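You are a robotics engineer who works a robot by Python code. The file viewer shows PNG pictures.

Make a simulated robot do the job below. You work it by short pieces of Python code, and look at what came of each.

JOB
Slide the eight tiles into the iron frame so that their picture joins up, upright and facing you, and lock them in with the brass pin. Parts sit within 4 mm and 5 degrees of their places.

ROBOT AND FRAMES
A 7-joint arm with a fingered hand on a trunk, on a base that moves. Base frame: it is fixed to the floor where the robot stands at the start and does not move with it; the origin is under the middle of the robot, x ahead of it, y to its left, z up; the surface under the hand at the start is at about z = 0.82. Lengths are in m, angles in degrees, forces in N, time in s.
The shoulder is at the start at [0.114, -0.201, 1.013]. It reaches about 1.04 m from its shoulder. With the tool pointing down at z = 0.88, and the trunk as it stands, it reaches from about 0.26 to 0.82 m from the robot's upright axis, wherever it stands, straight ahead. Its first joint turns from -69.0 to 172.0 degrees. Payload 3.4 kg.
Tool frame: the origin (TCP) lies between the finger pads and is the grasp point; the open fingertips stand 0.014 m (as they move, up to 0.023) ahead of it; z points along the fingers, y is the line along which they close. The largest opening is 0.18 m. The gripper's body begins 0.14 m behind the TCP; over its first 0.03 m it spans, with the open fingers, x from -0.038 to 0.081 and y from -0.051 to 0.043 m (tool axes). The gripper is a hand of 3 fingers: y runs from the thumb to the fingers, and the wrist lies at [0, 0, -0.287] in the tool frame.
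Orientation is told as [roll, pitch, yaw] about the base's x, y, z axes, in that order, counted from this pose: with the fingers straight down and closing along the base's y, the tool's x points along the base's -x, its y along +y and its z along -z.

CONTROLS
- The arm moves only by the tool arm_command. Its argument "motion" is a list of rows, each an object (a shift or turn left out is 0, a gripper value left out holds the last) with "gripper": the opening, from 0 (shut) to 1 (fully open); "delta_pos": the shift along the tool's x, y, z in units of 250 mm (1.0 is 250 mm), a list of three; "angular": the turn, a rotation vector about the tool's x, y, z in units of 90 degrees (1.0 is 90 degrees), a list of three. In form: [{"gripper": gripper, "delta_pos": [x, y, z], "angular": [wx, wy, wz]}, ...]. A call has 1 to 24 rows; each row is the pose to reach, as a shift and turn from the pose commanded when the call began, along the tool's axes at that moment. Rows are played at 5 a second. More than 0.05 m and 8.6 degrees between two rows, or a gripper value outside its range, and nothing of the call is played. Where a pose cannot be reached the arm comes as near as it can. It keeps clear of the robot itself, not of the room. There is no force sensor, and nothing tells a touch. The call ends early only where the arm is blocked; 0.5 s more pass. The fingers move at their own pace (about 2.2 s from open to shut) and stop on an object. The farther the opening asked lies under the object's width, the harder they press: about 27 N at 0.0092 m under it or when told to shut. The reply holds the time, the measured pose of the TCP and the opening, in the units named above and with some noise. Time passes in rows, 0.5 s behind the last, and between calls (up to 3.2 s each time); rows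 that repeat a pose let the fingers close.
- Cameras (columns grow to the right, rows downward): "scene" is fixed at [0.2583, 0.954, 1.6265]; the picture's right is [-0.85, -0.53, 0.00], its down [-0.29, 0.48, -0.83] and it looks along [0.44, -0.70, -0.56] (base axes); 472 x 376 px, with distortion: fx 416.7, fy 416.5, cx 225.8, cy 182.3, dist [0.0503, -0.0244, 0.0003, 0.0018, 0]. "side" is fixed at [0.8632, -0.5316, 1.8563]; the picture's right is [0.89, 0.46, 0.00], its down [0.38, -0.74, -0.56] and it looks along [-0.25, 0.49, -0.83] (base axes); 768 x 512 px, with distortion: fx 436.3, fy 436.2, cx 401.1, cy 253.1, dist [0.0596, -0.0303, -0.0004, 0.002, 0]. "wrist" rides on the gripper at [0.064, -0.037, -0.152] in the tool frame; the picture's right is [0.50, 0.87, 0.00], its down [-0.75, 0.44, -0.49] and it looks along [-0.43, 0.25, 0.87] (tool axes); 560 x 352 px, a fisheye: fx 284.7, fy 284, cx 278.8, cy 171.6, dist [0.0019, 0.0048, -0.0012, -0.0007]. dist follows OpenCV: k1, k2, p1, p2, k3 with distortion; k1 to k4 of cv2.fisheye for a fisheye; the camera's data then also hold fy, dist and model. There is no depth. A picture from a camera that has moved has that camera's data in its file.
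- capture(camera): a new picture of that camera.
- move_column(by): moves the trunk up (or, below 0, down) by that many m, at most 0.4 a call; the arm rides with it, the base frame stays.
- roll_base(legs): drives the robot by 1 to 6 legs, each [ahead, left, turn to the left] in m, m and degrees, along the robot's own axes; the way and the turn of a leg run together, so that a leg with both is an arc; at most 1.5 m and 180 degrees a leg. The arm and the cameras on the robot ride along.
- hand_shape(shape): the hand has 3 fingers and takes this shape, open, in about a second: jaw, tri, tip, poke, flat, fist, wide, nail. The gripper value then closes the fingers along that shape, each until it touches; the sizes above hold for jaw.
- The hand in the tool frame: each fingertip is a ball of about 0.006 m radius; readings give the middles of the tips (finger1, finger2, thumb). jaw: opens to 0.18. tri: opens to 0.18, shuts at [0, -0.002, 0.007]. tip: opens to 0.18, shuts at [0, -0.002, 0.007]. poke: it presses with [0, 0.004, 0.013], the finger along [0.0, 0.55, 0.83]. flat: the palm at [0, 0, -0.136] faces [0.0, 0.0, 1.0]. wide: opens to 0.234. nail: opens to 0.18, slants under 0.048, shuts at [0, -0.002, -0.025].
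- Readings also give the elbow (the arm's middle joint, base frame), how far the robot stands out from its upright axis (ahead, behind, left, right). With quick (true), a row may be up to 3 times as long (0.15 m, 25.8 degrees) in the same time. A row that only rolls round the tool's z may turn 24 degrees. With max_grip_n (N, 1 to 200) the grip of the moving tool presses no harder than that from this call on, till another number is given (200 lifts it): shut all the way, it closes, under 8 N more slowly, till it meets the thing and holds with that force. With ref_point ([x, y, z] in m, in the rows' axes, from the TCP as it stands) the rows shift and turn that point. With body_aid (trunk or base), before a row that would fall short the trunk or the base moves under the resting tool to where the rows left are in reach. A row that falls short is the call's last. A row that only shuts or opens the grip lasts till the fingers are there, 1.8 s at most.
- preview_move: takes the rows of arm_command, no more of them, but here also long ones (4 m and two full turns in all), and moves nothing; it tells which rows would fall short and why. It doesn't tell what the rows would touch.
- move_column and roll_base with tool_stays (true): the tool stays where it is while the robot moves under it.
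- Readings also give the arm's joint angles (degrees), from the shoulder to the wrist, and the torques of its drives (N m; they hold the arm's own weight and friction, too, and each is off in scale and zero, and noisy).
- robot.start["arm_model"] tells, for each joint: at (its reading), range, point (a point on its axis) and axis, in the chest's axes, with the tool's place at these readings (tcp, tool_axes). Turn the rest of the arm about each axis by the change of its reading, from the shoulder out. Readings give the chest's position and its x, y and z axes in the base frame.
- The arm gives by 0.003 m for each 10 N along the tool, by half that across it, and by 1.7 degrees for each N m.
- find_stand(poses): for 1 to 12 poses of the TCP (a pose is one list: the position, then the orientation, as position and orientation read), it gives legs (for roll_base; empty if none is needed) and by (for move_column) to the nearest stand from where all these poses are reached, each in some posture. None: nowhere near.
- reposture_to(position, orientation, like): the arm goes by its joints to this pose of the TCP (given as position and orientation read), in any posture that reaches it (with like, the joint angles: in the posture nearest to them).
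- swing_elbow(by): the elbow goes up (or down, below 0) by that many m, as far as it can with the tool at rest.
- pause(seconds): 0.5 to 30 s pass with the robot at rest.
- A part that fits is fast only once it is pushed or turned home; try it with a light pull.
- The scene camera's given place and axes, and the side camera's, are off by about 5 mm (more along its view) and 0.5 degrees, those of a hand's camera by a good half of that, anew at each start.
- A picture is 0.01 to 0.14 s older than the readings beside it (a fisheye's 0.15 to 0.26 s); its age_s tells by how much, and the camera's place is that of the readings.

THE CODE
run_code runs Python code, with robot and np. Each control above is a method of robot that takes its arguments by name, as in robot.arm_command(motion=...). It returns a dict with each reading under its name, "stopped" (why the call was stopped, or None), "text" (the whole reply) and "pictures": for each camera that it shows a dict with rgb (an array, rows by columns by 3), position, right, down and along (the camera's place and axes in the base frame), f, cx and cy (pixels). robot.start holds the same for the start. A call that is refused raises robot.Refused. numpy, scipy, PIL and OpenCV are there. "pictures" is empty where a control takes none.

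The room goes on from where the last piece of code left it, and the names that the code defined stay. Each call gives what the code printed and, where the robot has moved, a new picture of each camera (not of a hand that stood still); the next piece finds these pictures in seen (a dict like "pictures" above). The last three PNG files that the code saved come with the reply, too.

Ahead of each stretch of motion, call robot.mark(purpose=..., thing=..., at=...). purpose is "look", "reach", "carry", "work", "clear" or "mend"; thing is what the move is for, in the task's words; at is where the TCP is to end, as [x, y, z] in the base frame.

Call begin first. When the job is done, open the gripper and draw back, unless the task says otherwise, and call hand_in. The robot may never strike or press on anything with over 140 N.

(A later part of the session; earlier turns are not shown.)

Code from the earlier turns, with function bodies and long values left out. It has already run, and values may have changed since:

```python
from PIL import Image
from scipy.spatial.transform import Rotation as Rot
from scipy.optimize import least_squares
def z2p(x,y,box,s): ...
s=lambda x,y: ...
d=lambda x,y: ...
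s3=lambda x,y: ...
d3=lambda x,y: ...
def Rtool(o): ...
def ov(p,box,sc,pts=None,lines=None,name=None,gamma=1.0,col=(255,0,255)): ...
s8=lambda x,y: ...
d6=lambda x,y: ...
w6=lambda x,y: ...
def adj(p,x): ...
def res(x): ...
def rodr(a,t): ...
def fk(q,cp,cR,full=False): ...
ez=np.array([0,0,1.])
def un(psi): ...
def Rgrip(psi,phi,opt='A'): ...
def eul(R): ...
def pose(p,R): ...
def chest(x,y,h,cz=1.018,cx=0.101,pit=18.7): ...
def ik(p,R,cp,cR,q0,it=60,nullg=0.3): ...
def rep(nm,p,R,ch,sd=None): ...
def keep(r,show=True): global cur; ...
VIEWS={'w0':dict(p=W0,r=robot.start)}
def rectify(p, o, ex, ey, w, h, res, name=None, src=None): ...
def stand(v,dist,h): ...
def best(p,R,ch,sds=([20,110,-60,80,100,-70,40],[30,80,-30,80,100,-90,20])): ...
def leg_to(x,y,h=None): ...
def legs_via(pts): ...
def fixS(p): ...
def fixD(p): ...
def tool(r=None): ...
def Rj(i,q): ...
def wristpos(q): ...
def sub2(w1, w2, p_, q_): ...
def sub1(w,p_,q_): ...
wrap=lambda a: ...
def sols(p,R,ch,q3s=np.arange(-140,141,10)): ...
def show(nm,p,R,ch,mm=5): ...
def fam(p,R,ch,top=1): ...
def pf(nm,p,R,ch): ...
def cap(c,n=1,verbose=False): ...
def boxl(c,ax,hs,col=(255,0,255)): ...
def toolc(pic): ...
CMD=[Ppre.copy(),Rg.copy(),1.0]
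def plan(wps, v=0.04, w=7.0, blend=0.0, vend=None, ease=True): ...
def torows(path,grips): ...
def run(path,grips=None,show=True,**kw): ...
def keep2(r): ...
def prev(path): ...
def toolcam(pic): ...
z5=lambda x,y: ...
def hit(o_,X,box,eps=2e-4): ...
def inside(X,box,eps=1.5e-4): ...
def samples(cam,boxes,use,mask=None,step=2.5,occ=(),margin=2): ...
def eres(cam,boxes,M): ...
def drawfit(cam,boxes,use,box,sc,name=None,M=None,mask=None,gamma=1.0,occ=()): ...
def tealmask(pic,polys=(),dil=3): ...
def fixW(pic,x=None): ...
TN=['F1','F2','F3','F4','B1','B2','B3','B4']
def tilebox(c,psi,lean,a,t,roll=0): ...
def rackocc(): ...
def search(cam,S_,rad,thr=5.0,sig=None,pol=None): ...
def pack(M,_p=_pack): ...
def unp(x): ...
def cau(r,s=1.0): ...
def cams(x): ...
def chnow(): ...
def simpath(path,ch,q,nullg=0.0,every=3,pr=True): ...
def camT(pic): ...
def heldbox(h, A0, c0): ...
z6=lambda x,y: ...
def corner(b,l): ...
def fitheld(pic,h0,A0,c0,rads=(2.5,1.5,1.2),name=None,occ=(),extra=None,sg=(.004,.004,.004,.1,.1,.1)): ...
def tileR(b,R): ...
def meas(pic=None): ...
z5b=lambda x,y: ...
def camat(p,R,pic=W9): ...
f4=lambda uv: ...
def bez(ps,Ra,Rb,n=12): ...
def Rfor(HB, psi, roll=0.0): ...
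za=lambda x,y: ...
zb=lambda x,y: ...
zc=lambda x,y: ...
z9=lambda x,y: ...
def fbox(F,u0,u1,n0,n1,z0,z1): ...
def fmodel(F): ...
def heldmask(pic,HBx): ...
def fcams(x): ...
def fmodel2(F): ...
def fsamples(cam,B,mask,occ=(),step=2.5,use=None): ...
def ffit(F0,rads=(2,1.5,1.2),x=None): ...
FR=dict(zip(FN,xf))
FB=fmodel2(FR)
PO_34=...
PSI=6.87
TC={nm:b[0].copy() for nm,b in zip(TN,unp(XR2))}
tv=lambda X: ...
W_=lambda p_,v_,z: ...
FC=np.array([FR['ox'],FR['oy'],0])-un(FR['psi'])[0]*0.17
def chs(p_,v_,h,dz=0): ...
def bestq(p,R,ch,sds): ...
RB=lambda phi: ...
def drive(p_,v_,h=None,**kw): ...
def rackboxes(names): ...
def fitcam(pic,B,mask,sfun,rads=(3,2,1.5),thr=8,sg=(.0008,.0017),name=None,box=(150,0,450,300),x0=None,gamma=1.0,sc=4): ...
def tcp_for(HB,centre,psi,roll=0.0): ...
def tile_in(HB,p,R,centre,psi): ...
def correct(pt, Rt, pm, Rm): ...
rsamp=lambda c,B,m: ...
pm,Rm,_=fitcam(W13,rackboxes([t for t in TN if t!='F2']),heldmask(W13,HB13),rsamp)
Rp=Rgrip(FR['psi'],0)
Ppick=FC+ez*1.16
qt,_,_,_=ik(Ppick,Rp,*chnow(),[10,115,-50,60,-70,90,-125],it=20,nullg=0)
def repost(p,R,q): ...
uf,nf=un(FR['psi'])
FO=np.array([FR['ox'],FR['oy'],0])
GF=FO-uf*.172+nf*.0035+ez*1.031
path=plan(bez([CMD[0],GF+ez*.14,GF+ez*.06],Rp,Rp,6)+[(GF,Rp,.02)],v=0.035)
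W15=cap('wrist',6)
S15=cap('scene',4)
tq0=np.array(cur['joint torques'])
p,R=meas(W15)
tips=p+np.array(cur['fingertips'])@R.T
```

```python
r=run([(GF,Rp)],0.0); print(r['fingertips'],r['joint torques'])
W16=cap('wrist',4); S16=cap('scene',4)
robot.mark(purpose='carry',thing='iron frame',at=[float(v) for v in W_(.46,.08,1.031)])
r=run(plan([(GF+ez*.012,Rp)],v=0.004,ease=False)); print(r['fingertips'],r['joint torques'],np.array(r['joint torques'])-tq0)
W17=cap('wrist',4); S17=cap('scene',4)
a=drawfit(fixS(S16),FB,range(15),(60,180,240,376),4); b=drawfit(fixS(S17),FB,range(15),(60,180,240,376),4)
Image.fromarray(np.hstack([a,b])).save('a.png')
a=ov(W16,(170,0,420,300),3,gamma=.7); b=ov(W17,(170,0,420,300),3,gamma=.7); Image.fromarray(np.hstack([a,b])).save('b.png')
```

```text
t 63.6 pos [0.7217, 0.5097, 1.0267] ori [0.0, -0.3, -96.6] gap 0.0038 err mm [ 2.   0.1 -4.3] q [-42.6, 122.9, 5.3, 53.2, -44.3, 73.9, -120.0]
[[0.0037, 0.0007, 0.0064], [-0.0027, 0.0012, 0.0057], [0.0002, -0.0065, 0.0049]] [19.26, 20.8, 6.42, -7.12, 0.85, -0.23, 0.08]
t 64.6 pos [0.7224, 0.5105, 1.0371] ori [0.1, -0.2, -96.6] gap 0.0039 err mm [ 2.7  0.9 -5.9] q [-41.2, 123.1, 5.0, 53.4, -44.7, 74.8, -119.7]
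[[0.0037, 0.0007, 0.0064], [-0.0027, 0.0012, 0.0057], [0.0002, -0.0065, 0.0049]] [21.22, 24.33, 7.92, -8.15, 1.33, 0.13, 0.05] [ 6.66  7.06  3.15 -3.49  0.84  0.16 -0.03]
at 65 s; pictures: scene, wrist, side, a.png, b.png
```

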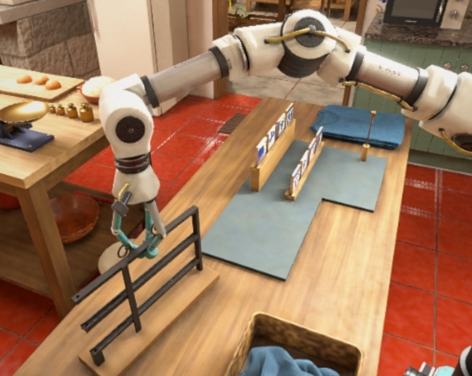

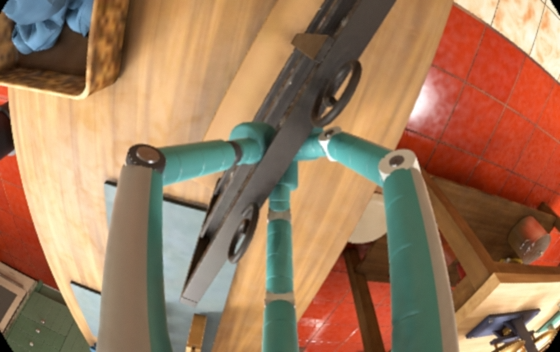

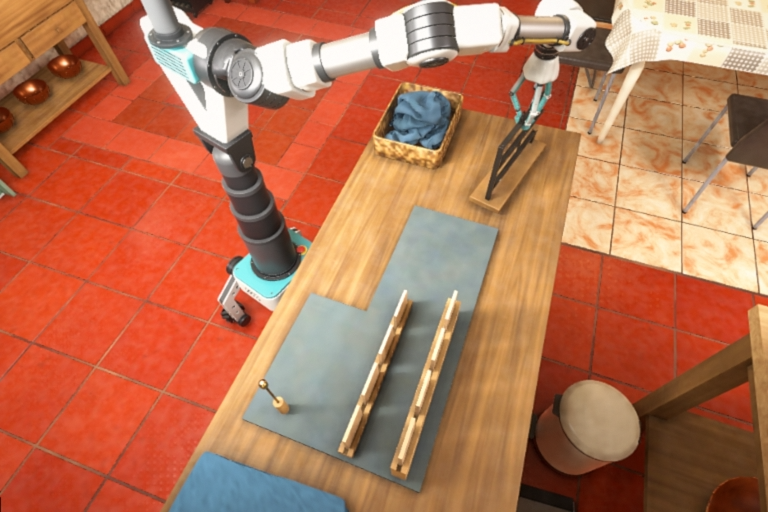

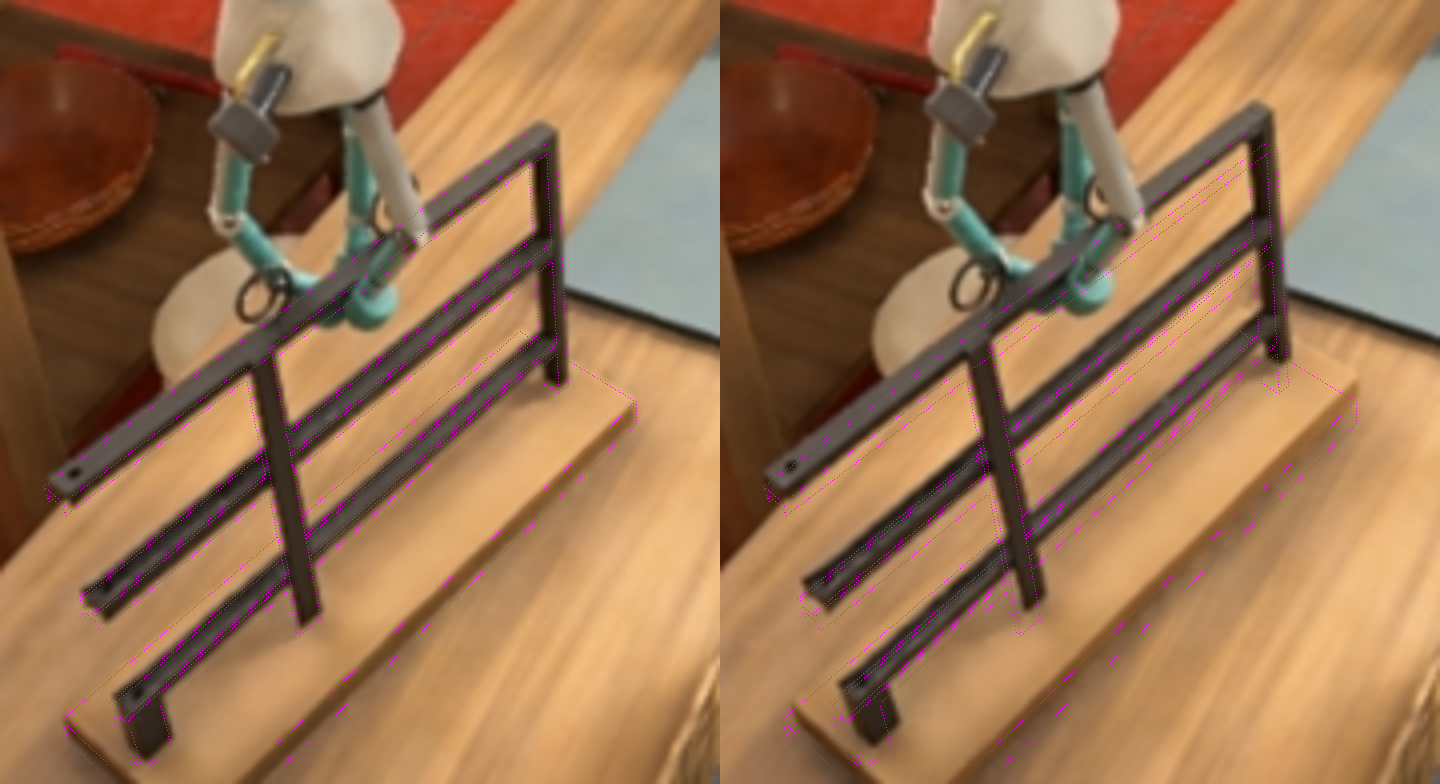

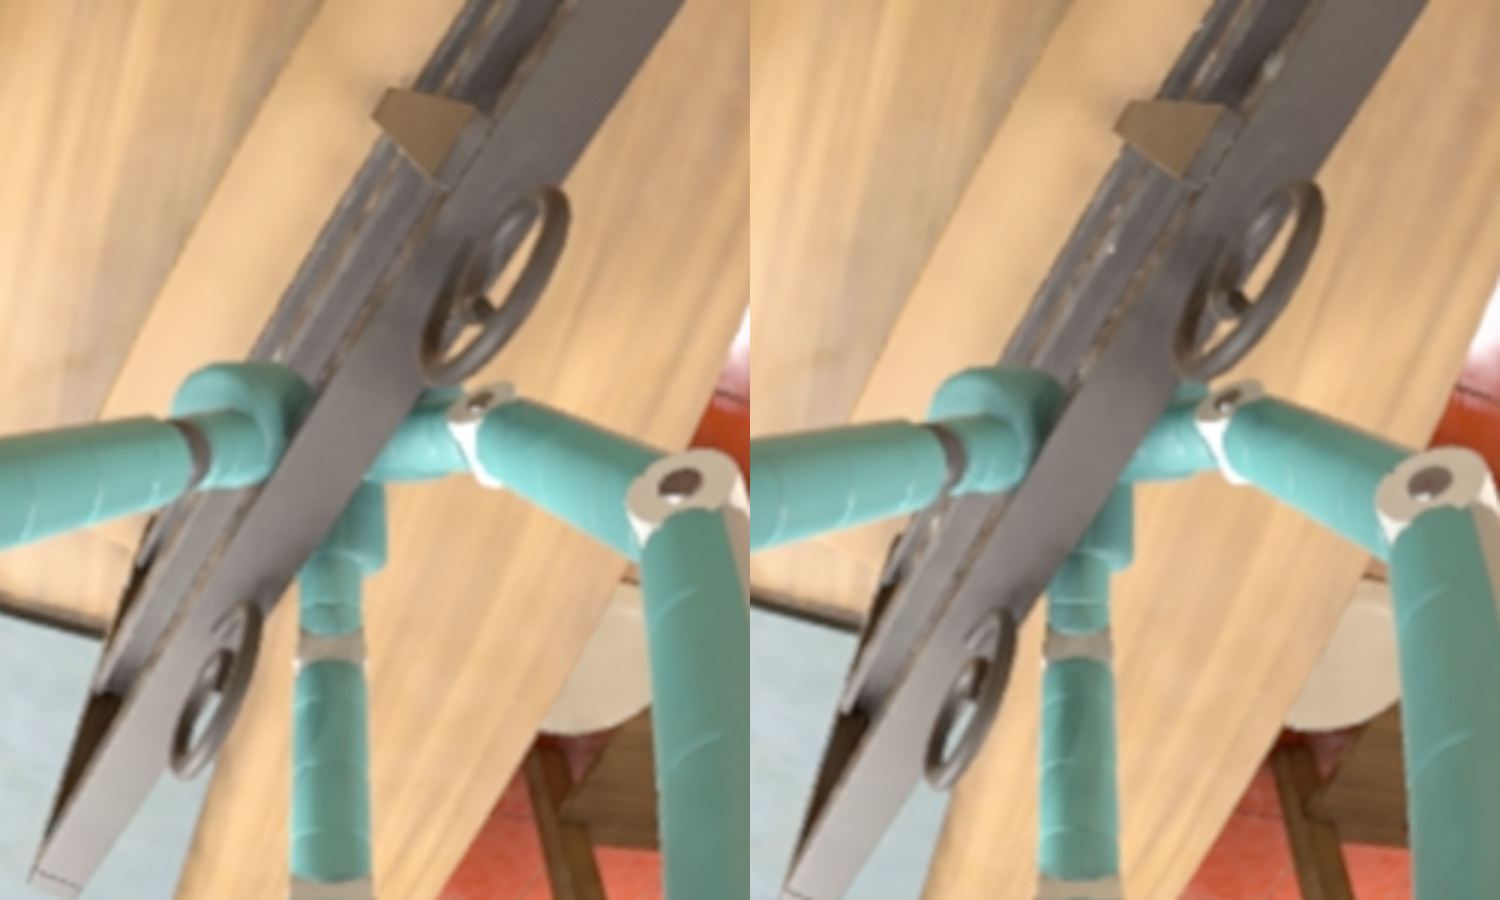

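```python
def sstep(t): t=np.clip(t,0,1); return t*t*(3-2*t)
PL=(.468,.115)
def carrypath(n=36):
    a=tv(GF); b=np.array([PL[0]-.0035,PL[1]]); out=[]
    for t in np.linspace(0,1,n+1)[1:]:
        s1=sstep(t/0.55); s2=sstep((t-0.12)/0.88); s3=sstep((t-0.25)/0.75)
        v_=a[1]+(b[1]-a[1])*s1; p_=a[0]+(b[0]-a[0])*s2
        z=1.043+0.035*sstep(t/0.15)-0.012*sstep((t-0.85)/0.15)
        out.append((W_(p_,v_,z),Rgrip(FR['psi']+(-(180-PSI)-FR['psi'])*s3,0)))
    return out
path=carrypath(38)
from matplotlib.path import Path as MP
def rect(p0,p1,v0,v1): return np.array([[p0,v0],[p1,v0],[p1,v1],[p0,v1]])
obst={'basket':rect(.33,.57,.34,.64),'rackF':rect(.61,.646,-.52,-.125),'rackB':rect(.73,.766,-.52,-.125),'robot':rect(-.2,.27,-.2,.35)}
def dist_rect(P,Rr):
    d=np.maximum(np.maximum(Rr.min(0)-P,P-Rr.max(0)),0); return np.linalg.norm(d,axis=1).min()
md={k:9 for k in obst}
for p,R in path:
    g=np.array([[x_,y_,0] for x_ in np.linspace(-.168,.182,15) for y_ in(-.053,.046)]); P=np.array([tv(x_) for x_ in p+g@R.T])
    for k in obst: md[k]=min(md[k],dist_rect(P,obst[k]))
print(md); print(max(np.degrees(Rot.from_matrix(a[1].T@b[1]).magnitude()) for a,b in zip(path[:-1],path[1:])),max(np.linalg.norm(a[0]-b[0]) for a,b in zip(path[:-1],path[1:])))
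simpath(path+[(path[-1][0]-ez*.035,path[-1][1])],chnow(),cur['joint angles'],every=4)
r=robot.preview_move(motion=torows(path[1::2]+[(path[-1][0]-ez*.04,path[-1][1])],[None]*30)); print(r['text'])
```

```text
Traceback (most recent call last):
  File "code49", line 13, in <module>
    from matplotlib.path import Path as MP
ModuleNotFoundError: No module named 'matplotlib'
at 65 s; pictures: none, as the robot has not moved
```

```python
def rect(p0,p1,v0,v1): return np.array([[p0,v0],[p1,v0],[p1,v1],[p0,v1]])
obst={'basket':rect(.33,.57,.34,.64),'rackF':rect(.61,.646,-.52,-.125),'rackB':rect(.73,.766,-.52,-.125),'robot':rect(-.2,.27,-.2,.35)}
def dist_rect(P,Rr):
    d=np.maximum(np.maximum(Rr.min(0)-P,P-Rr.max(0)),0); return np.linalg.norm(d,axis=1).min()
md={k:9 for k in obst}
for p,R in path:
    g=np.array([[x_,y_,0] for x_ in np.linspace(-.168,.182,15) for y_ in(-.053,.046)]); P=np.array([tv(x_) for x_ in p+g@R.T])
    for k in obst: md[k]=min(md[k],dist_rect(P,obst[k]))
print(md); print(max(np.degrees(Rot.from_matrix(a[1].T@b[1]).magnitude()) for a,b in zip(path[:-1],path[1:])),max(np.linalg.norm(a[0]-b[0]) for a,b in zip(path[:-1],path[1:])))
simpath(path+[(path[-1][0]-ez*.035,path[-1][1])],chnow(),cur['joint angles'],every=4)
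r=robot.preview_move(motion=torows(path[1::2]+[(path[-1][0]-ez*.04,path[-1][1])],[None]*30)); print(r['text'])
```

```text
{'basket': np.float64(0.048898042542716125), 'rackF': np.float64(0.07075915706032404), 'rackB': np.float64(0.11706596821334385), 'robot': np.float64(0.1069921881169636)}
8.744023999456326 0.023506466507975426
   [0.72  0.508 1.046] [ -42.  123.    5.   52.  -44.   76. -121.] m24 e0.0000 [0.54 0.2  1.4 ]
   [0.725 0.466 1.077] [ -29.  120.    0.   57.  -50.   79. -120.] m27 e0.0000 [0.55 0.16 1.41]
   [0.719 0.388 1.078] [  -2.  113.  -15.   70.  -61.   81. -116.] m34 e0.0000 [0.56 0.07 1.41]
   [0.695 0.298 1.078] [  26.  119.  -44.   85.  -62.   78. -109.] m28 e0.0000 [ 0.54 -0.02  1.43]
   [0.656 0.223 1.078] [ 35. 131. -59.  99. -58.  71. -90.] m16 e0.0000 [ 0.49 -0.08  1.47]
   [0.606 0.189 1.078] [ 34. 141. -64. 111. -54.  63. -61.] m6 e0.0000 [ 0.44 -0.1   1.51]
   [0.551 0.182 1.078] [ 32. 147. -64. 121. -52.  58. -24.] m0 e0.0100 [ 0.41 -0.1   1.54]
   [0.502 0.176 1.078] [ 40. 147. -62. 128. -58.  62.  19.] m0 e0.0069 [ 0.41 -0.13  1.51]
   [0.466 0.172 1.078] [ 46. 147. -60. 134. -61.  66.  52.] m0 e0.0029 [ 0.4  -0.15  1.5 ]
   [0.448 0.17  1.067] [ 46. 147. -61. 137. -63.  65.  68.] m0 e0.0005 [ 0.4  -0.16  1.49]
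   [0.447 0.17  1.031] [ 44. 144. -65. 138. -69.  59.  72.] m3 e0.0000 [ 0.42 -0.14  1.49]
every row is in reach
fingertips at the last pose, as now bent (base frame): [[0.447, 0.166, 1.02], [0.446, 0.173, 1.02], [0.454, 0.171, 1.021]]
at 65 s; pictures: scene, wrist, side
```

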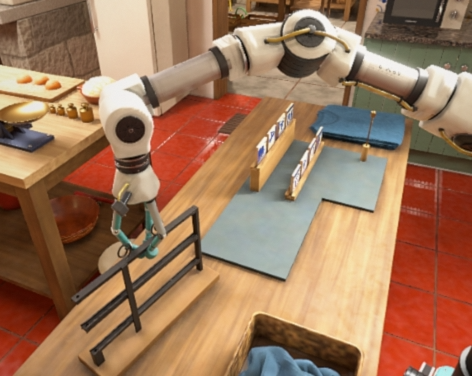

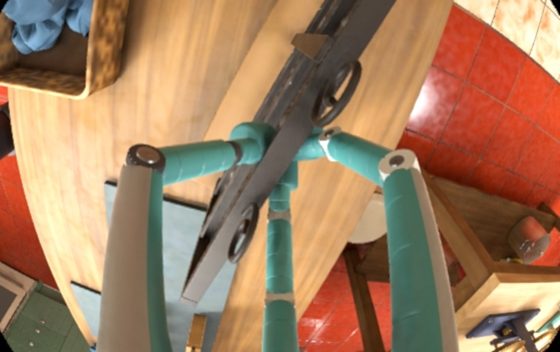

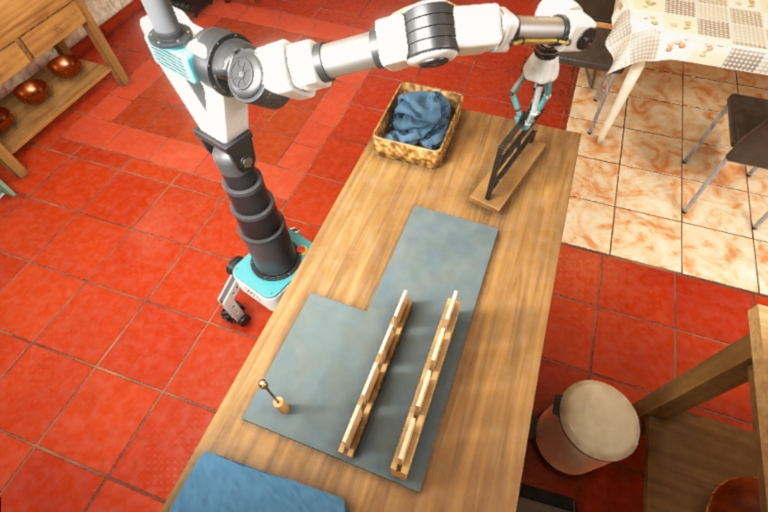

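```python
r=run(plan([(GF+ez*.05,Rp)],v=0.012)); print(r['joint torques'],r['fingertips'])
W18=cap('wrist',4); S18=cap('scene',4)
def frame_h(h,pic):
    # frame boxes moved by 6 params about the grip point
    Rr=Rot.from_rotvec(h[3:]).as_matrix(); g=FO-uf*.172+ez*1.04
    return [(g+h[:3]+Rr@(b[0]-g),b[1]@Rr.T,b[2]) for b in FB]
c=fixS(S18); h=np.array([0,0,.049,0,0,0.]); h[3:]=-nf*0.03
for rad in(5,4,3,2,1.5):
    B=frame_h(h,c); M=pack(search(c,fsamples(c,B,tealmask(S18,dil=4)),rad,8,pol=lambda x:1))
    h=least_squares(lambda x:np.r_[cau(eres(c,frame_h(x,c),M)/0.5),(x-[0,0,.049,0,0,0])/[.002,.002,.002,.1,.1,.1]],h).x
print(h[:3],np.degrees(h[3:]@np.array([uf,nf,ez]).T))
drawfit(c,frame_h(h,c),range(15),(50,150,240,376),5,'a.png')
```

```text
t 65.9 pos [0.7205, 0.5093, 1.0801] ori [0.1, -0.2, -96.7] gap 0.0039 err mm [ 0.8 -0.3 -0.9] q [-38.2, 124.7, 4.7, 51.2, -44.5, 79.3, -120.3]
[20.79, 25.25, 7.76, -8.19, 1.35, 0.14, 0.01] [[0.0037, 0.0007, 0.0064], [-0.0027, 0.0012, 0.0057], [0.0002, -0.0065, 0.0049]]
[ 0.003  -0.0019  0.0525] [ 0.1755 -0.6335  0.2194]
at 66 s; pictures: scene, wrist, side, a.png
```

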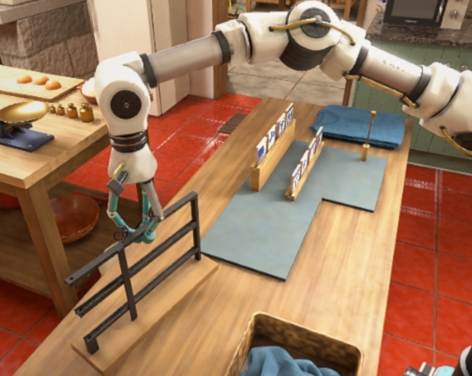

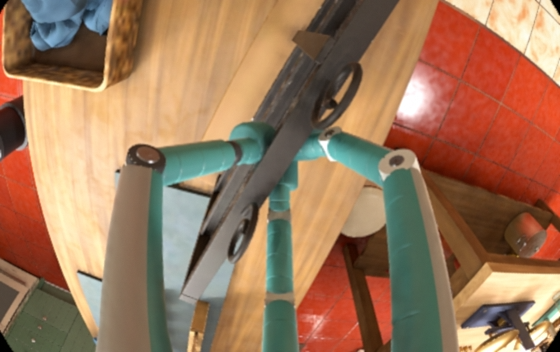

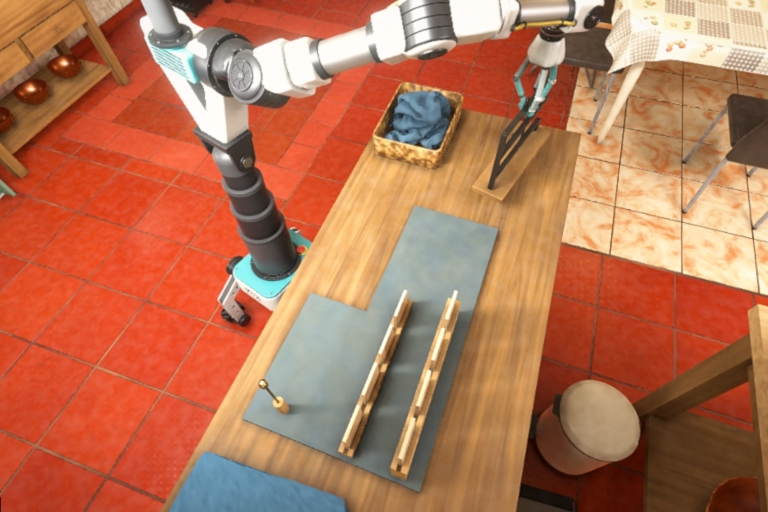

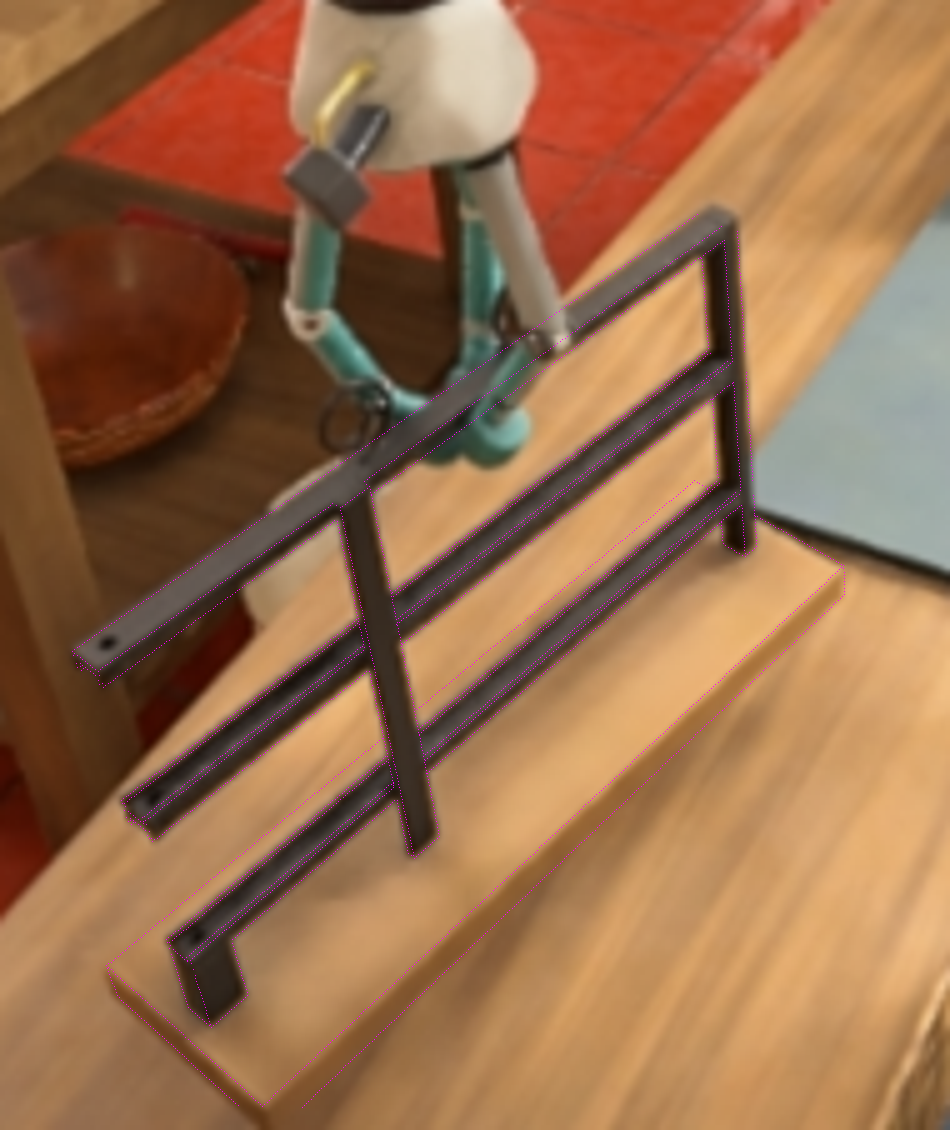

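```python
r=drive(-.08,-.20); print(r['fingertips'],r['joint torques'])
W19=cap('wrist',4)
yaw0=eul(CMD[1])[2]+90; print(tv(CMD[0]),yaw0)
def carrypath(n=30):
    a=tv(CMD[0]); b=np.array([PL[0]-.0035,PL[1]]); out=[]
    for t in np.linspace(0,1,n+1)[1:]:
        s2=sstep(t); s3=0.5*sstep(t)+0.5*(t-np.sin(2*np.pi*t)/(2*np.pi))*0.4+0.3*t
        q=a+(b-a)*s2; z=1.081-0.02*sstep((t-0.75)/0.25)
        out.append((W_(q[0],q[1],z),Rgrip(yaw0+(-(180-PSI)-yaw0)*s3,0)))
    return out
path=carrypath(32)
md={k:9 for k in obst}
for p,R in path:
    g=np.array([[x_,y_,0] for x_ in np.linspace(-.168,.182,15) for y_ in(-.053,.046)]); P=np.array([tv(x_) for x_ in p+g@R.T])
    for k in obst: md[k]=min(md[k],dist_rect(P,obst[k]))
print(md); print([round(np.degrees(Rot.from_matrix(a[1].T@b[1]).magnitude()),1) for a,b in zip(path[:-1],path[1:])])
simpath(path+[(path[-1][0]-ez*.035,path[-1][1])],chnow(),cur['joint angles'],every=4)
```

```text
base [-0.0502 -0.2028 81.8   ] [-0.0741 -0.1953] None
t 68.3 pos [0.6783, 0.2262, 1.0798] ori [0.0, -0.1, -97.0] gap 0.0042 err mm [0. 0. 0.] q [-38.2, 124.8, 4.7, 51.3, -44.4, 79.2, -120.3]
[[0.0037, 0.0007, 0.0064], [-0.0026, 0.0006, 0.0069], [0.0002, -0.0065, 0.0049]] [21.19, 23.8, 7.27, -7.76, 1.1, 0.24, 0.07]
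[0.7005 0.1434] -6.999999968051739
{'basket': np.float64(0.04620977227791945), 'rackF': np.float64(0.07780099772532961), 'rackB': np.float64(0.09923740988398679), 'robot': np.float64(0.10495110198786806)}
[np.float64(2.3), np.float64(2.8), np.float64(3.3), np.float64(3.8), np.float64(4.3), np.float64(4.8), np.float64(5.3), np.float64(5.7), np.float64(6.1), np.float64(6.5), np.float64(6.8), np.float64(7.1), np.float64(7.3), np.float64(7.4), np.float64(7.5), np.float64(7.5), np.float64(7.4), np.float64(7.3), np.float64(7.1), np.float64(6.8), np.float64(6.5), np.float64(6.1), np.float64(5.7), np.float64(5.3), np.float64(4.8), np.float64(4.3), np.float64(3.8), np.float64(3.3), np.float64(2.8), np.float64(2.3), np.float64(1.8)]
   [0.678 0.226 1.081] [ -40.  125.    5.   50.  -43.   79. -119.] m22 e0.0000 [ 0.49 -0.08  1.41]
   [0.663 0.222 1.081] [ -36.  125.    2.   55.  -44.   78. -105.] m22 e0.0000 [ 0.49 -0.09  1.42]
   [0.634 0.215 1.081] [-30. 126.  -2.  63. -44.  75. -80.] m21 e0.0000 [ 0.49 -0.1   1.44]
   [0.595 0.206 1.081] [-24. 129.  -8.  73. -43.  70. -50.] m18 e0.0000 [ 0.48 -0.12  1.47]
   [0.552 0.195 1.081] [-19. 134. -15.  84. -39.  64. -17.] m13 e0.0000 [ 0.45 -0.12  1.5 ]
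   [0.511 0.185 1.081] [-16. 141. -20.  93. -33.  58.  12.] m6 e0.0000 [ 0.42 -0.12  1.53]
   [0.476 0.177 1.08 ] [-15. 147. -23. 100. -27.  53.  35.] m0 e0.0008 [ 0.39 -0.12  1.56]
   [0.453 0.171 1.067] [-15. 147. -22. 104. -30.  50.  55.] m0 e0.0009 [ 0.39 -0.12  1.56]
   [0.447 0.17  1.026] [-19. 146. -22. 106. -31.  45.  63.] m1 e0.0000 [ 0.4  -0.1   1.55]
at 68 s; pictures: scene, wrist, side
```

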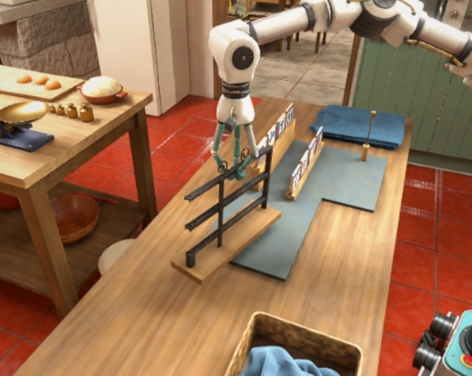

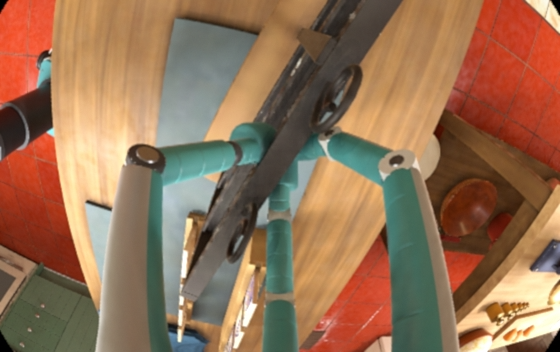

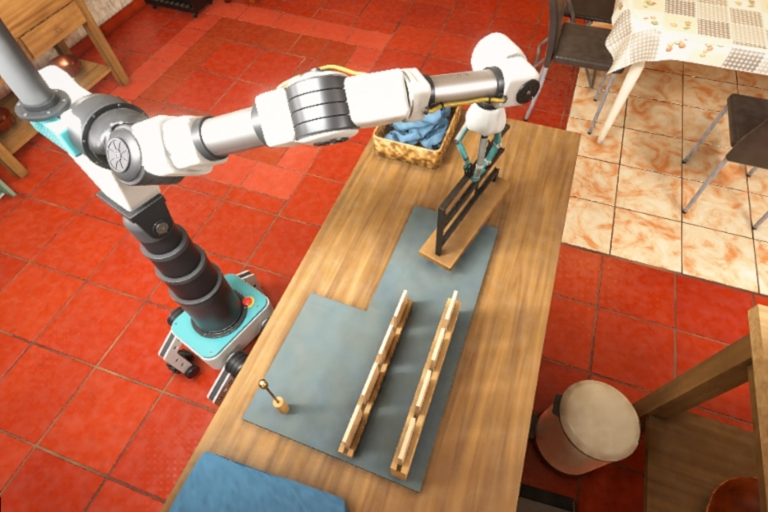

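```python
sp=np.minimum(1,np.minimum(np.arange(1,25)-.3,np.arange(24,0,-1)-.3)/4.4); s3=np.cumsum(sp)/sp.sum()
a=tv(CMD[0]); b=np.array([PL[0]-.0035,PL[1]]); path=[]
for i,t in enumerate(np.linspace(0,1,25)[1:]):
    q=a+(b-a)*sstep(t); path.append((W_(q[0],q[1],1.081-0.025*sstep((t-0.7)/0.3)),Rgrip(yaw0+(-(180-PSI)-yaw0)*s3[i],0)))
print(sp.max()*166.1/sp.sum()); prev(path)
r=run(path); print(r['fingertips'],r['joint torques'])
W20=cap('wrist',4); S20=cap('scene',4); D20=cap('side',4)
```

```text
8.305
preview: every row is in reach
fingertips at the last pose, as now bent (base frame): [[0.446, 0.165, 1.051], [0.445, 0.171, 1.05], [0.453, 0.169, 1.052]]
t 74.2 pos [0.4469, 0.1686, 1.0554] ori [-0.2, 0.1, 97.0] gap 0.0042 err mm [-0.5 -1.1 -0.6] q [-12.5, 133.7, -11.4, 103.1, -49.1, 58.8, 77.2]
[[0.0037, 0.0007, 0.0064], [-0.0026, 0.0006, 0.0069], [0.0002, -0.0065, 0.0049]] [15.74, 21.56, 8.71, -6.65, 1.05, 0.0, 0.01]
at 74 s; pictures: scene, wrist, side
```

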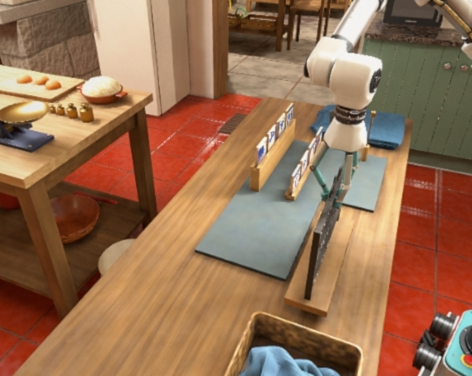

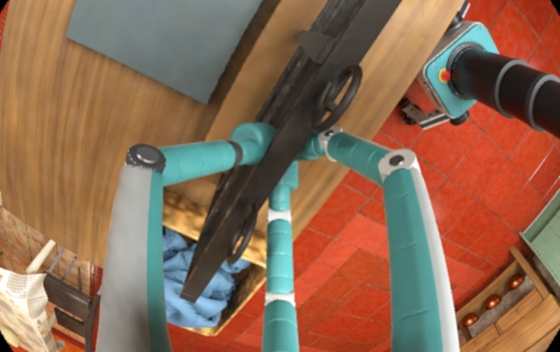

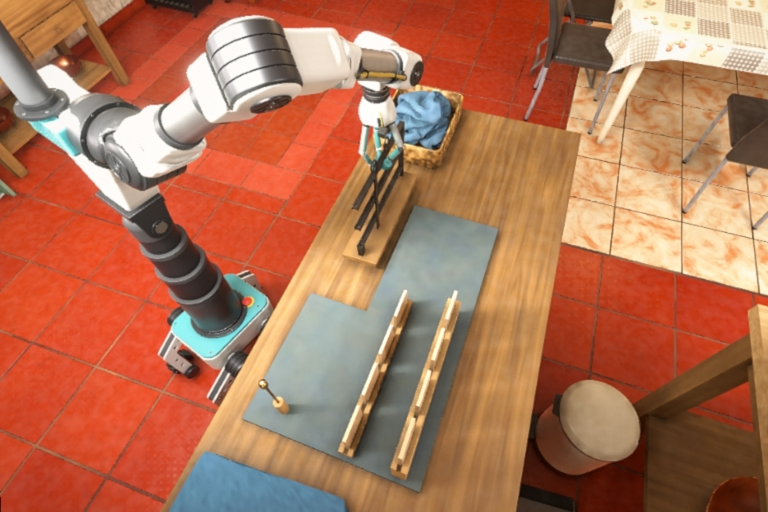

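```python
def setframe(ox,oy,psi,dz=0):
    F=dict(FR); F.update(ox=ox,oy=oy,psi=psi); F['z0']+=dz; F['zb']+=dz; return F
m_=W_(PL[0],PL[1]-.172,0); F2_=setframe(m_[0],m_[1],180+PSI,0.028)
def fitframe(views,F,free=(.006,.006,2.0,.003),rads=(4,3,2,1.5),occ=()):
    x=np.zeros(4); mk=lambda x:dict(F,ox=F['ox']+x[0],oy=F['oy']+x[1],psi=F['psi']+x[2],z0=F['z0']+x[3],zb=F['zb']+x[3])
    for rad in rads:
        B=fmodel2(mk(x)); Ms=[pack(search(c,fsamples(c,B,m,occ=occ),rad,8,pol=lambda x:1 if x[5] else 0)) for c,m in views]
        x=least_squares(lambda x:np.concatenate([cau((eres(c,fmodel2(mk(x)),M)+.4*M['c'])/0.4) for (c,m),M in zip(views,Ms)]+[x/free]),x,x_scale=free).x
    print('frame fit',x,[(len(M['b']),np.round(np.median(np.abs(eres(c,fmodel2(mk(x)),M)+.4*M['c'])),2)) for (c,m),M in zip(views,Ms)]); return mk(x),Ms
vs=[(fixS(S20),tealmask(S20)),(fixD(D20),tealmask(D20))]
F2_,Ms=fitframe(vs,F2_); print(tv([F2_['ox'],F2_['oy']]),F2_['psi'])
a=drawfit(vs[0][0],fmodel2(F2_),range(15),(270,160,380,330),5); b=drawfit(vs[1][0],fmodel2(F2_),range(15),(325,110,435,280),5)
Image.fromarray(np.hstack([a,b])).save('a.png')
back=max(tv(corner(fmodel2(F2_)[14],(a_,b_,0)))[0] for a_ in(-1,1) for b_ in(-1,1)); print('board back edge',back)
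if back<0.528:
    r=run(plan([(CMD[0]-ez*.022,CMD[1],.010),(np.r_[CMD[0][:2],1.0255],CMD[1],.004)],ease=False)); print(r['joint torques'])
```

```text
frame fit [0.0013 0.0011 0.2247 0.0022] [(97, np.float64(0.17)), (207, np.float64(0.13))]
[ 0.4694 -0.0561] 187.09470869507572
board back edge 0.5180724189877798
t 75.7 pos [0.4467, 0.1685, 1.0256] ori [-0.2, 0.1, 97.0] gap 0.0042 err mm [-0.7 -1.2  0.1] q [-15.7, 132.8, -11.4, 103.7, -50.6, 55.2, 78.2]
[16.81, 20.1, 7.98, -5.68, 0.9, 0.01, 0.07]
at 76 s; pictures: scene, wrist, side, a.png
```

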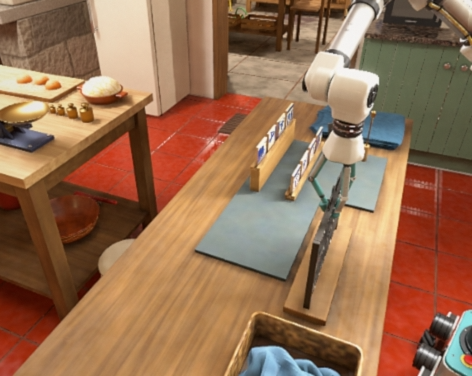

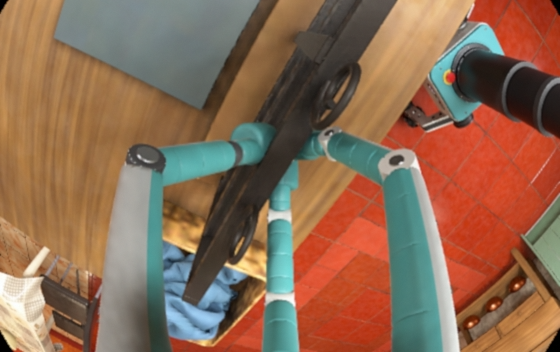

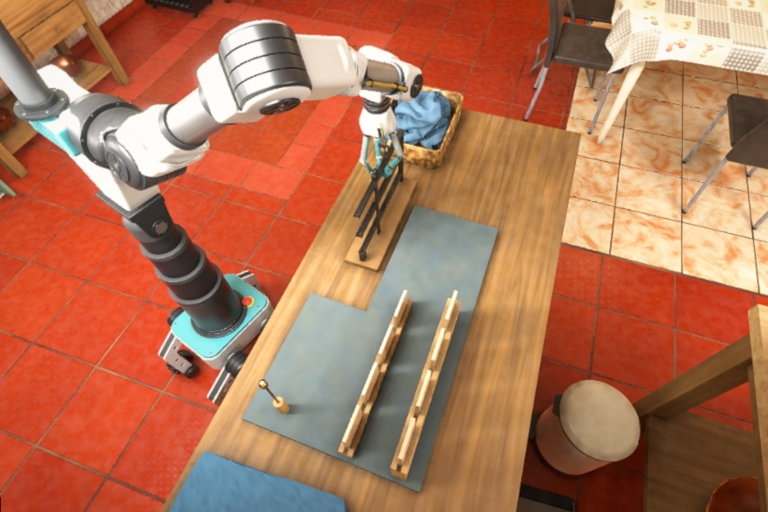

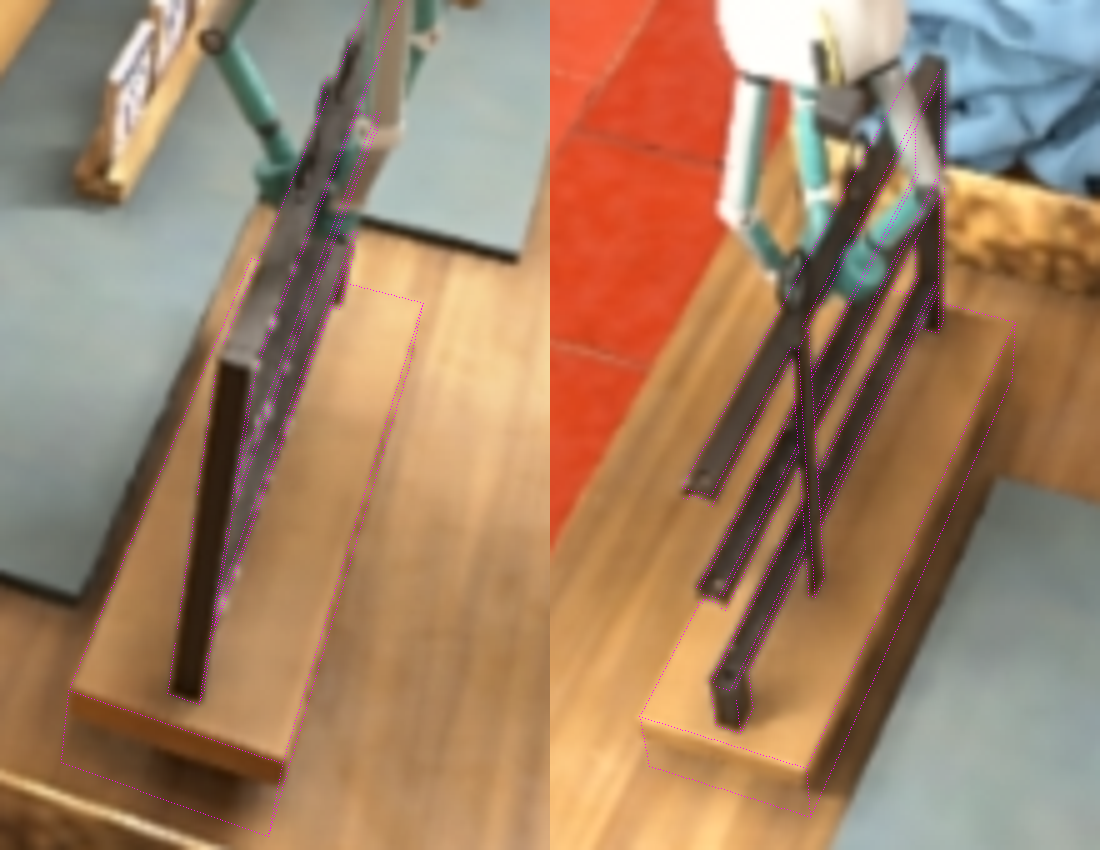

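```python
robot.mark(purpose='clear',thing='iron frame',at=[float(v) for v in CMD[0]+ez*.1])
p_=CMD[0]-ez*.003; R_=CMD[1].copy()
r=run([(p_,R_),(p_,R_)],[0.0,0.30])
W21=cap('wrist',4); VIEWS['w21']=dict(p=W21,r=cur)
r=run(plan([(p_+ez*.105,R_)],v=0.03),0.30)
W22=cap('wrist',4); VIEWS['w22']=dict(p=W22,r=cur)
tg={'insL0':(W_(.465,-.13,.925),RB(-45)),'insU1':(W_(.465,-.04,1.005),RB(-45)),'F1':(TC['F1'],RB(-45)),'F4':(TC['F4'],RB(-45)),'F4+':(TC['F4'],RB(45)),'B1':(TC['B1'],RB(-45)),'B3':(TC['B3'],RB(-45)),'B4up':(TC['B4']+ez*.03,RB(-45)),'B2+45':(TC['B2'],RB(45)),'B2+30':(TC['B2'],RB(30)),'B2-60':(TC['B2'],RB(-60))}
NS=([20,115,-60,90,-60,70,20],[50,115,-90,100,-70,70,40],[-20,120,-20,70,-60,70,40])
for h in(55,63,70):
    for p_,v_ in((-.06,-.24),(-.06,-.31),(-.06,-.38)):
        c_=chs(p_,v_,h); o=[]
        for k,(p,R) in tg.items():
            b=bestq(p,R,c_,NS); o.append('%s:%s'%(k,'--' if b is None else '%.0f'%b[0]))
        print(h,p_,v_,' '.join(o))
```

```text
t 76.9 pos [0.4459, 0.1675, 1.0226] ori [-0.1, 0.1, 97.0] gap 0.0548 err mm [-1.5 -2.2  0.1] q [-16.5, 132.6, -11.2, 103.3, -50.6, 55.0, 78.0]
t 79.1 pos [0.4445, 0.1704, 1.1286] ori [-0.1, 0.1, 97.0] gap 0.0547 err mm [-2.9  0.7  1.1] q [-7.2, 134.0, -7.5, 99.2, -47.4, 69.6, 76.4]
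55 -0.06 -0.24 insL0:7 insU1:25 F1:23 F4:41 F4+:13 B1:37 B3:29 B4up:15 B2+45:9 B2+30:14 B2-60:33
55 -0.06 -0.31 insL0:13 insU1:31 F1:33 F4:41 F4+:9 B1:35 B3:34 B4up:27 B2+45:-13 B2+30:10 B2-60:37
55 -0.06 -0.38 insL0:27 insU1:37 F1:32 F4:34 F4+:9 B1:31 B3:36 B4up:34 B2+45:-- B2+30:-13 B2-60:38
63 -0.06 -0.24 insL0:4 insU1:16 F1:19 F4:32 F4+:30 B1:42 B3:35 B4up:21 B2+45:8 B2+30:12 B2-60:40
63 -0.06 -0.31 insL0:3 insU1:25 F1:16 F4:35 F4+:16 B1:42 B3:41 B4up:32 B2+45:6 B2+30:13 B2-60:44
63 -0.06 -0.38 insL0:12 insU1:32 F1:18 F4:34 F4+:8 B1:39 B3:44 B4up:40 B2+45:-- B2+30:6 B2-60:40
70 -0.06 -0.24 insL0:6 insU1:12 F1:19 F4:16 F4+:36 B1:40 B3:37 B4up:18 B2+45:6 B2+30:23 B2-60:43
70 -0.06 -0.31 insL0:-0 insU1:16 F1:14 F4:21 F4+:34 B1:36 B3:38 B4up:33 B2+45:6 B2+30:11 B2-60:44
70 -0.06 -0.38 insL0:3 insU1:26 F1:11 F4:30 F4+:17 B1:35 B3:40 B4up:35 B2+45:-4 B2+30:12 B2-60:41
at 79 s; pictures: scene, wrist, side
```

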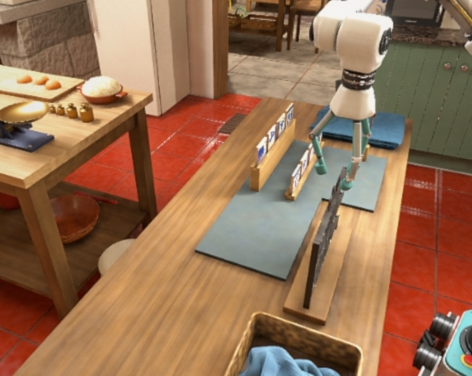

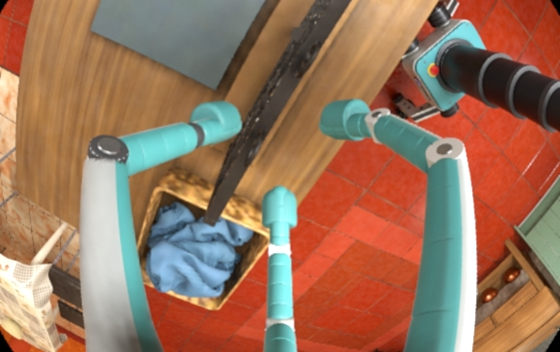

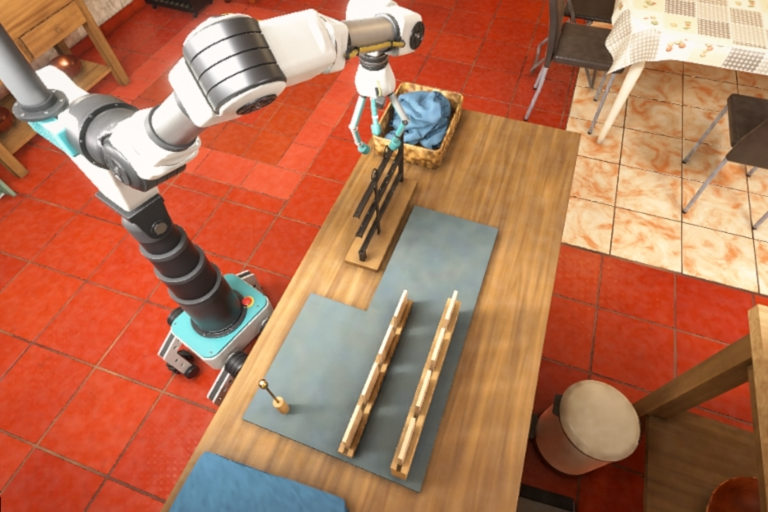

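```python
robot.mark(purpose='reach',thing='tile with the left-hand grapes',at=[float(v) for v in TC['B3']])
r=drive(-.072,-.37,55.0)
W23=cap('wrist',6); VIEWS['w23']=dict(p=W23,r=cur); S23=cap('scene',6); D23=cap('side',6)
pm,Rm=meas(W23); CMD[0]=pm; CMD[1]=Rgrip(eul(Rm)[2]+90,0); print(tv(pm),eul(Rm))
m_=W_(.4694,-.0561,0); F2_=setframe(m_[0],m_[1],187.1)
PO_55=[[(83,352),(86,200),(88,138),(125,133),(195,120),(200,148),(128,178),(148,352)],[(415,352),(425,165),(365,138),(365,110),(392,110),(468,138),(478,220),(475,352)],[(262,352),(266,200),(294,200),(298,352)]]
for k in('w21','w22','w23'): VIEWS[k]['mask']=tealmask(VIEWS[k]['p'],PO_55)
vs=[(fixS(S23),None),(fixD(D23),None)]+[(fixW(VIEWS[k]['p']),VIEWS[k]['mask']) for k in('w21','w22','w23')]
F2_,Ms=fitframe(vs,F2_,free=(.006,.006,2.0,.0005)); print(tv([F2_['ox'],F2_['oy']]),F2_['psi'])
a=drawfit(vs[0][0],fmodel2(F2_),range(15),(270,160,380,330),5); b=drawfit(vs[1][0],fmodel2(F2_),range(15),(325,110,435,280),5)
Image.fromarray(np.hstack([a,b])).save('a.png')
drawfit(vs[4][0],fmodel2(F2_)+rackboxes(TN),range(23),(0,0,560,352),3,'b.png')
```

```text
base [-0.027  -0.3768 54.4   ] [-0.0719 -0.3709] None
t 82.1 pos [0.5821, -0.2713, 1.1271] ori [0.0, 0.1, 69.8] gap 0.0547 err mm [0. 0. 0.] q [-7.3, 134.0, -7.5, 99.1, -47.4, 69.6, 76.4]
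[ 0.5462 -0.3387] [-0.0677  0.1484 69.816 ]
frame fit [ 0.0002  0.0018  0.3421 -0.    ] [(100, np.float64(0.2)), (218, np.float64(0.1)), (8, np.float64(0.51)), (66, np.float64(1.72)), (56, np.float64(0.24))]
[ 0.4698 -0.0543] 187.44211008609594
at 82 s; pictures: scene, wrist, side, a.png, b.png
```

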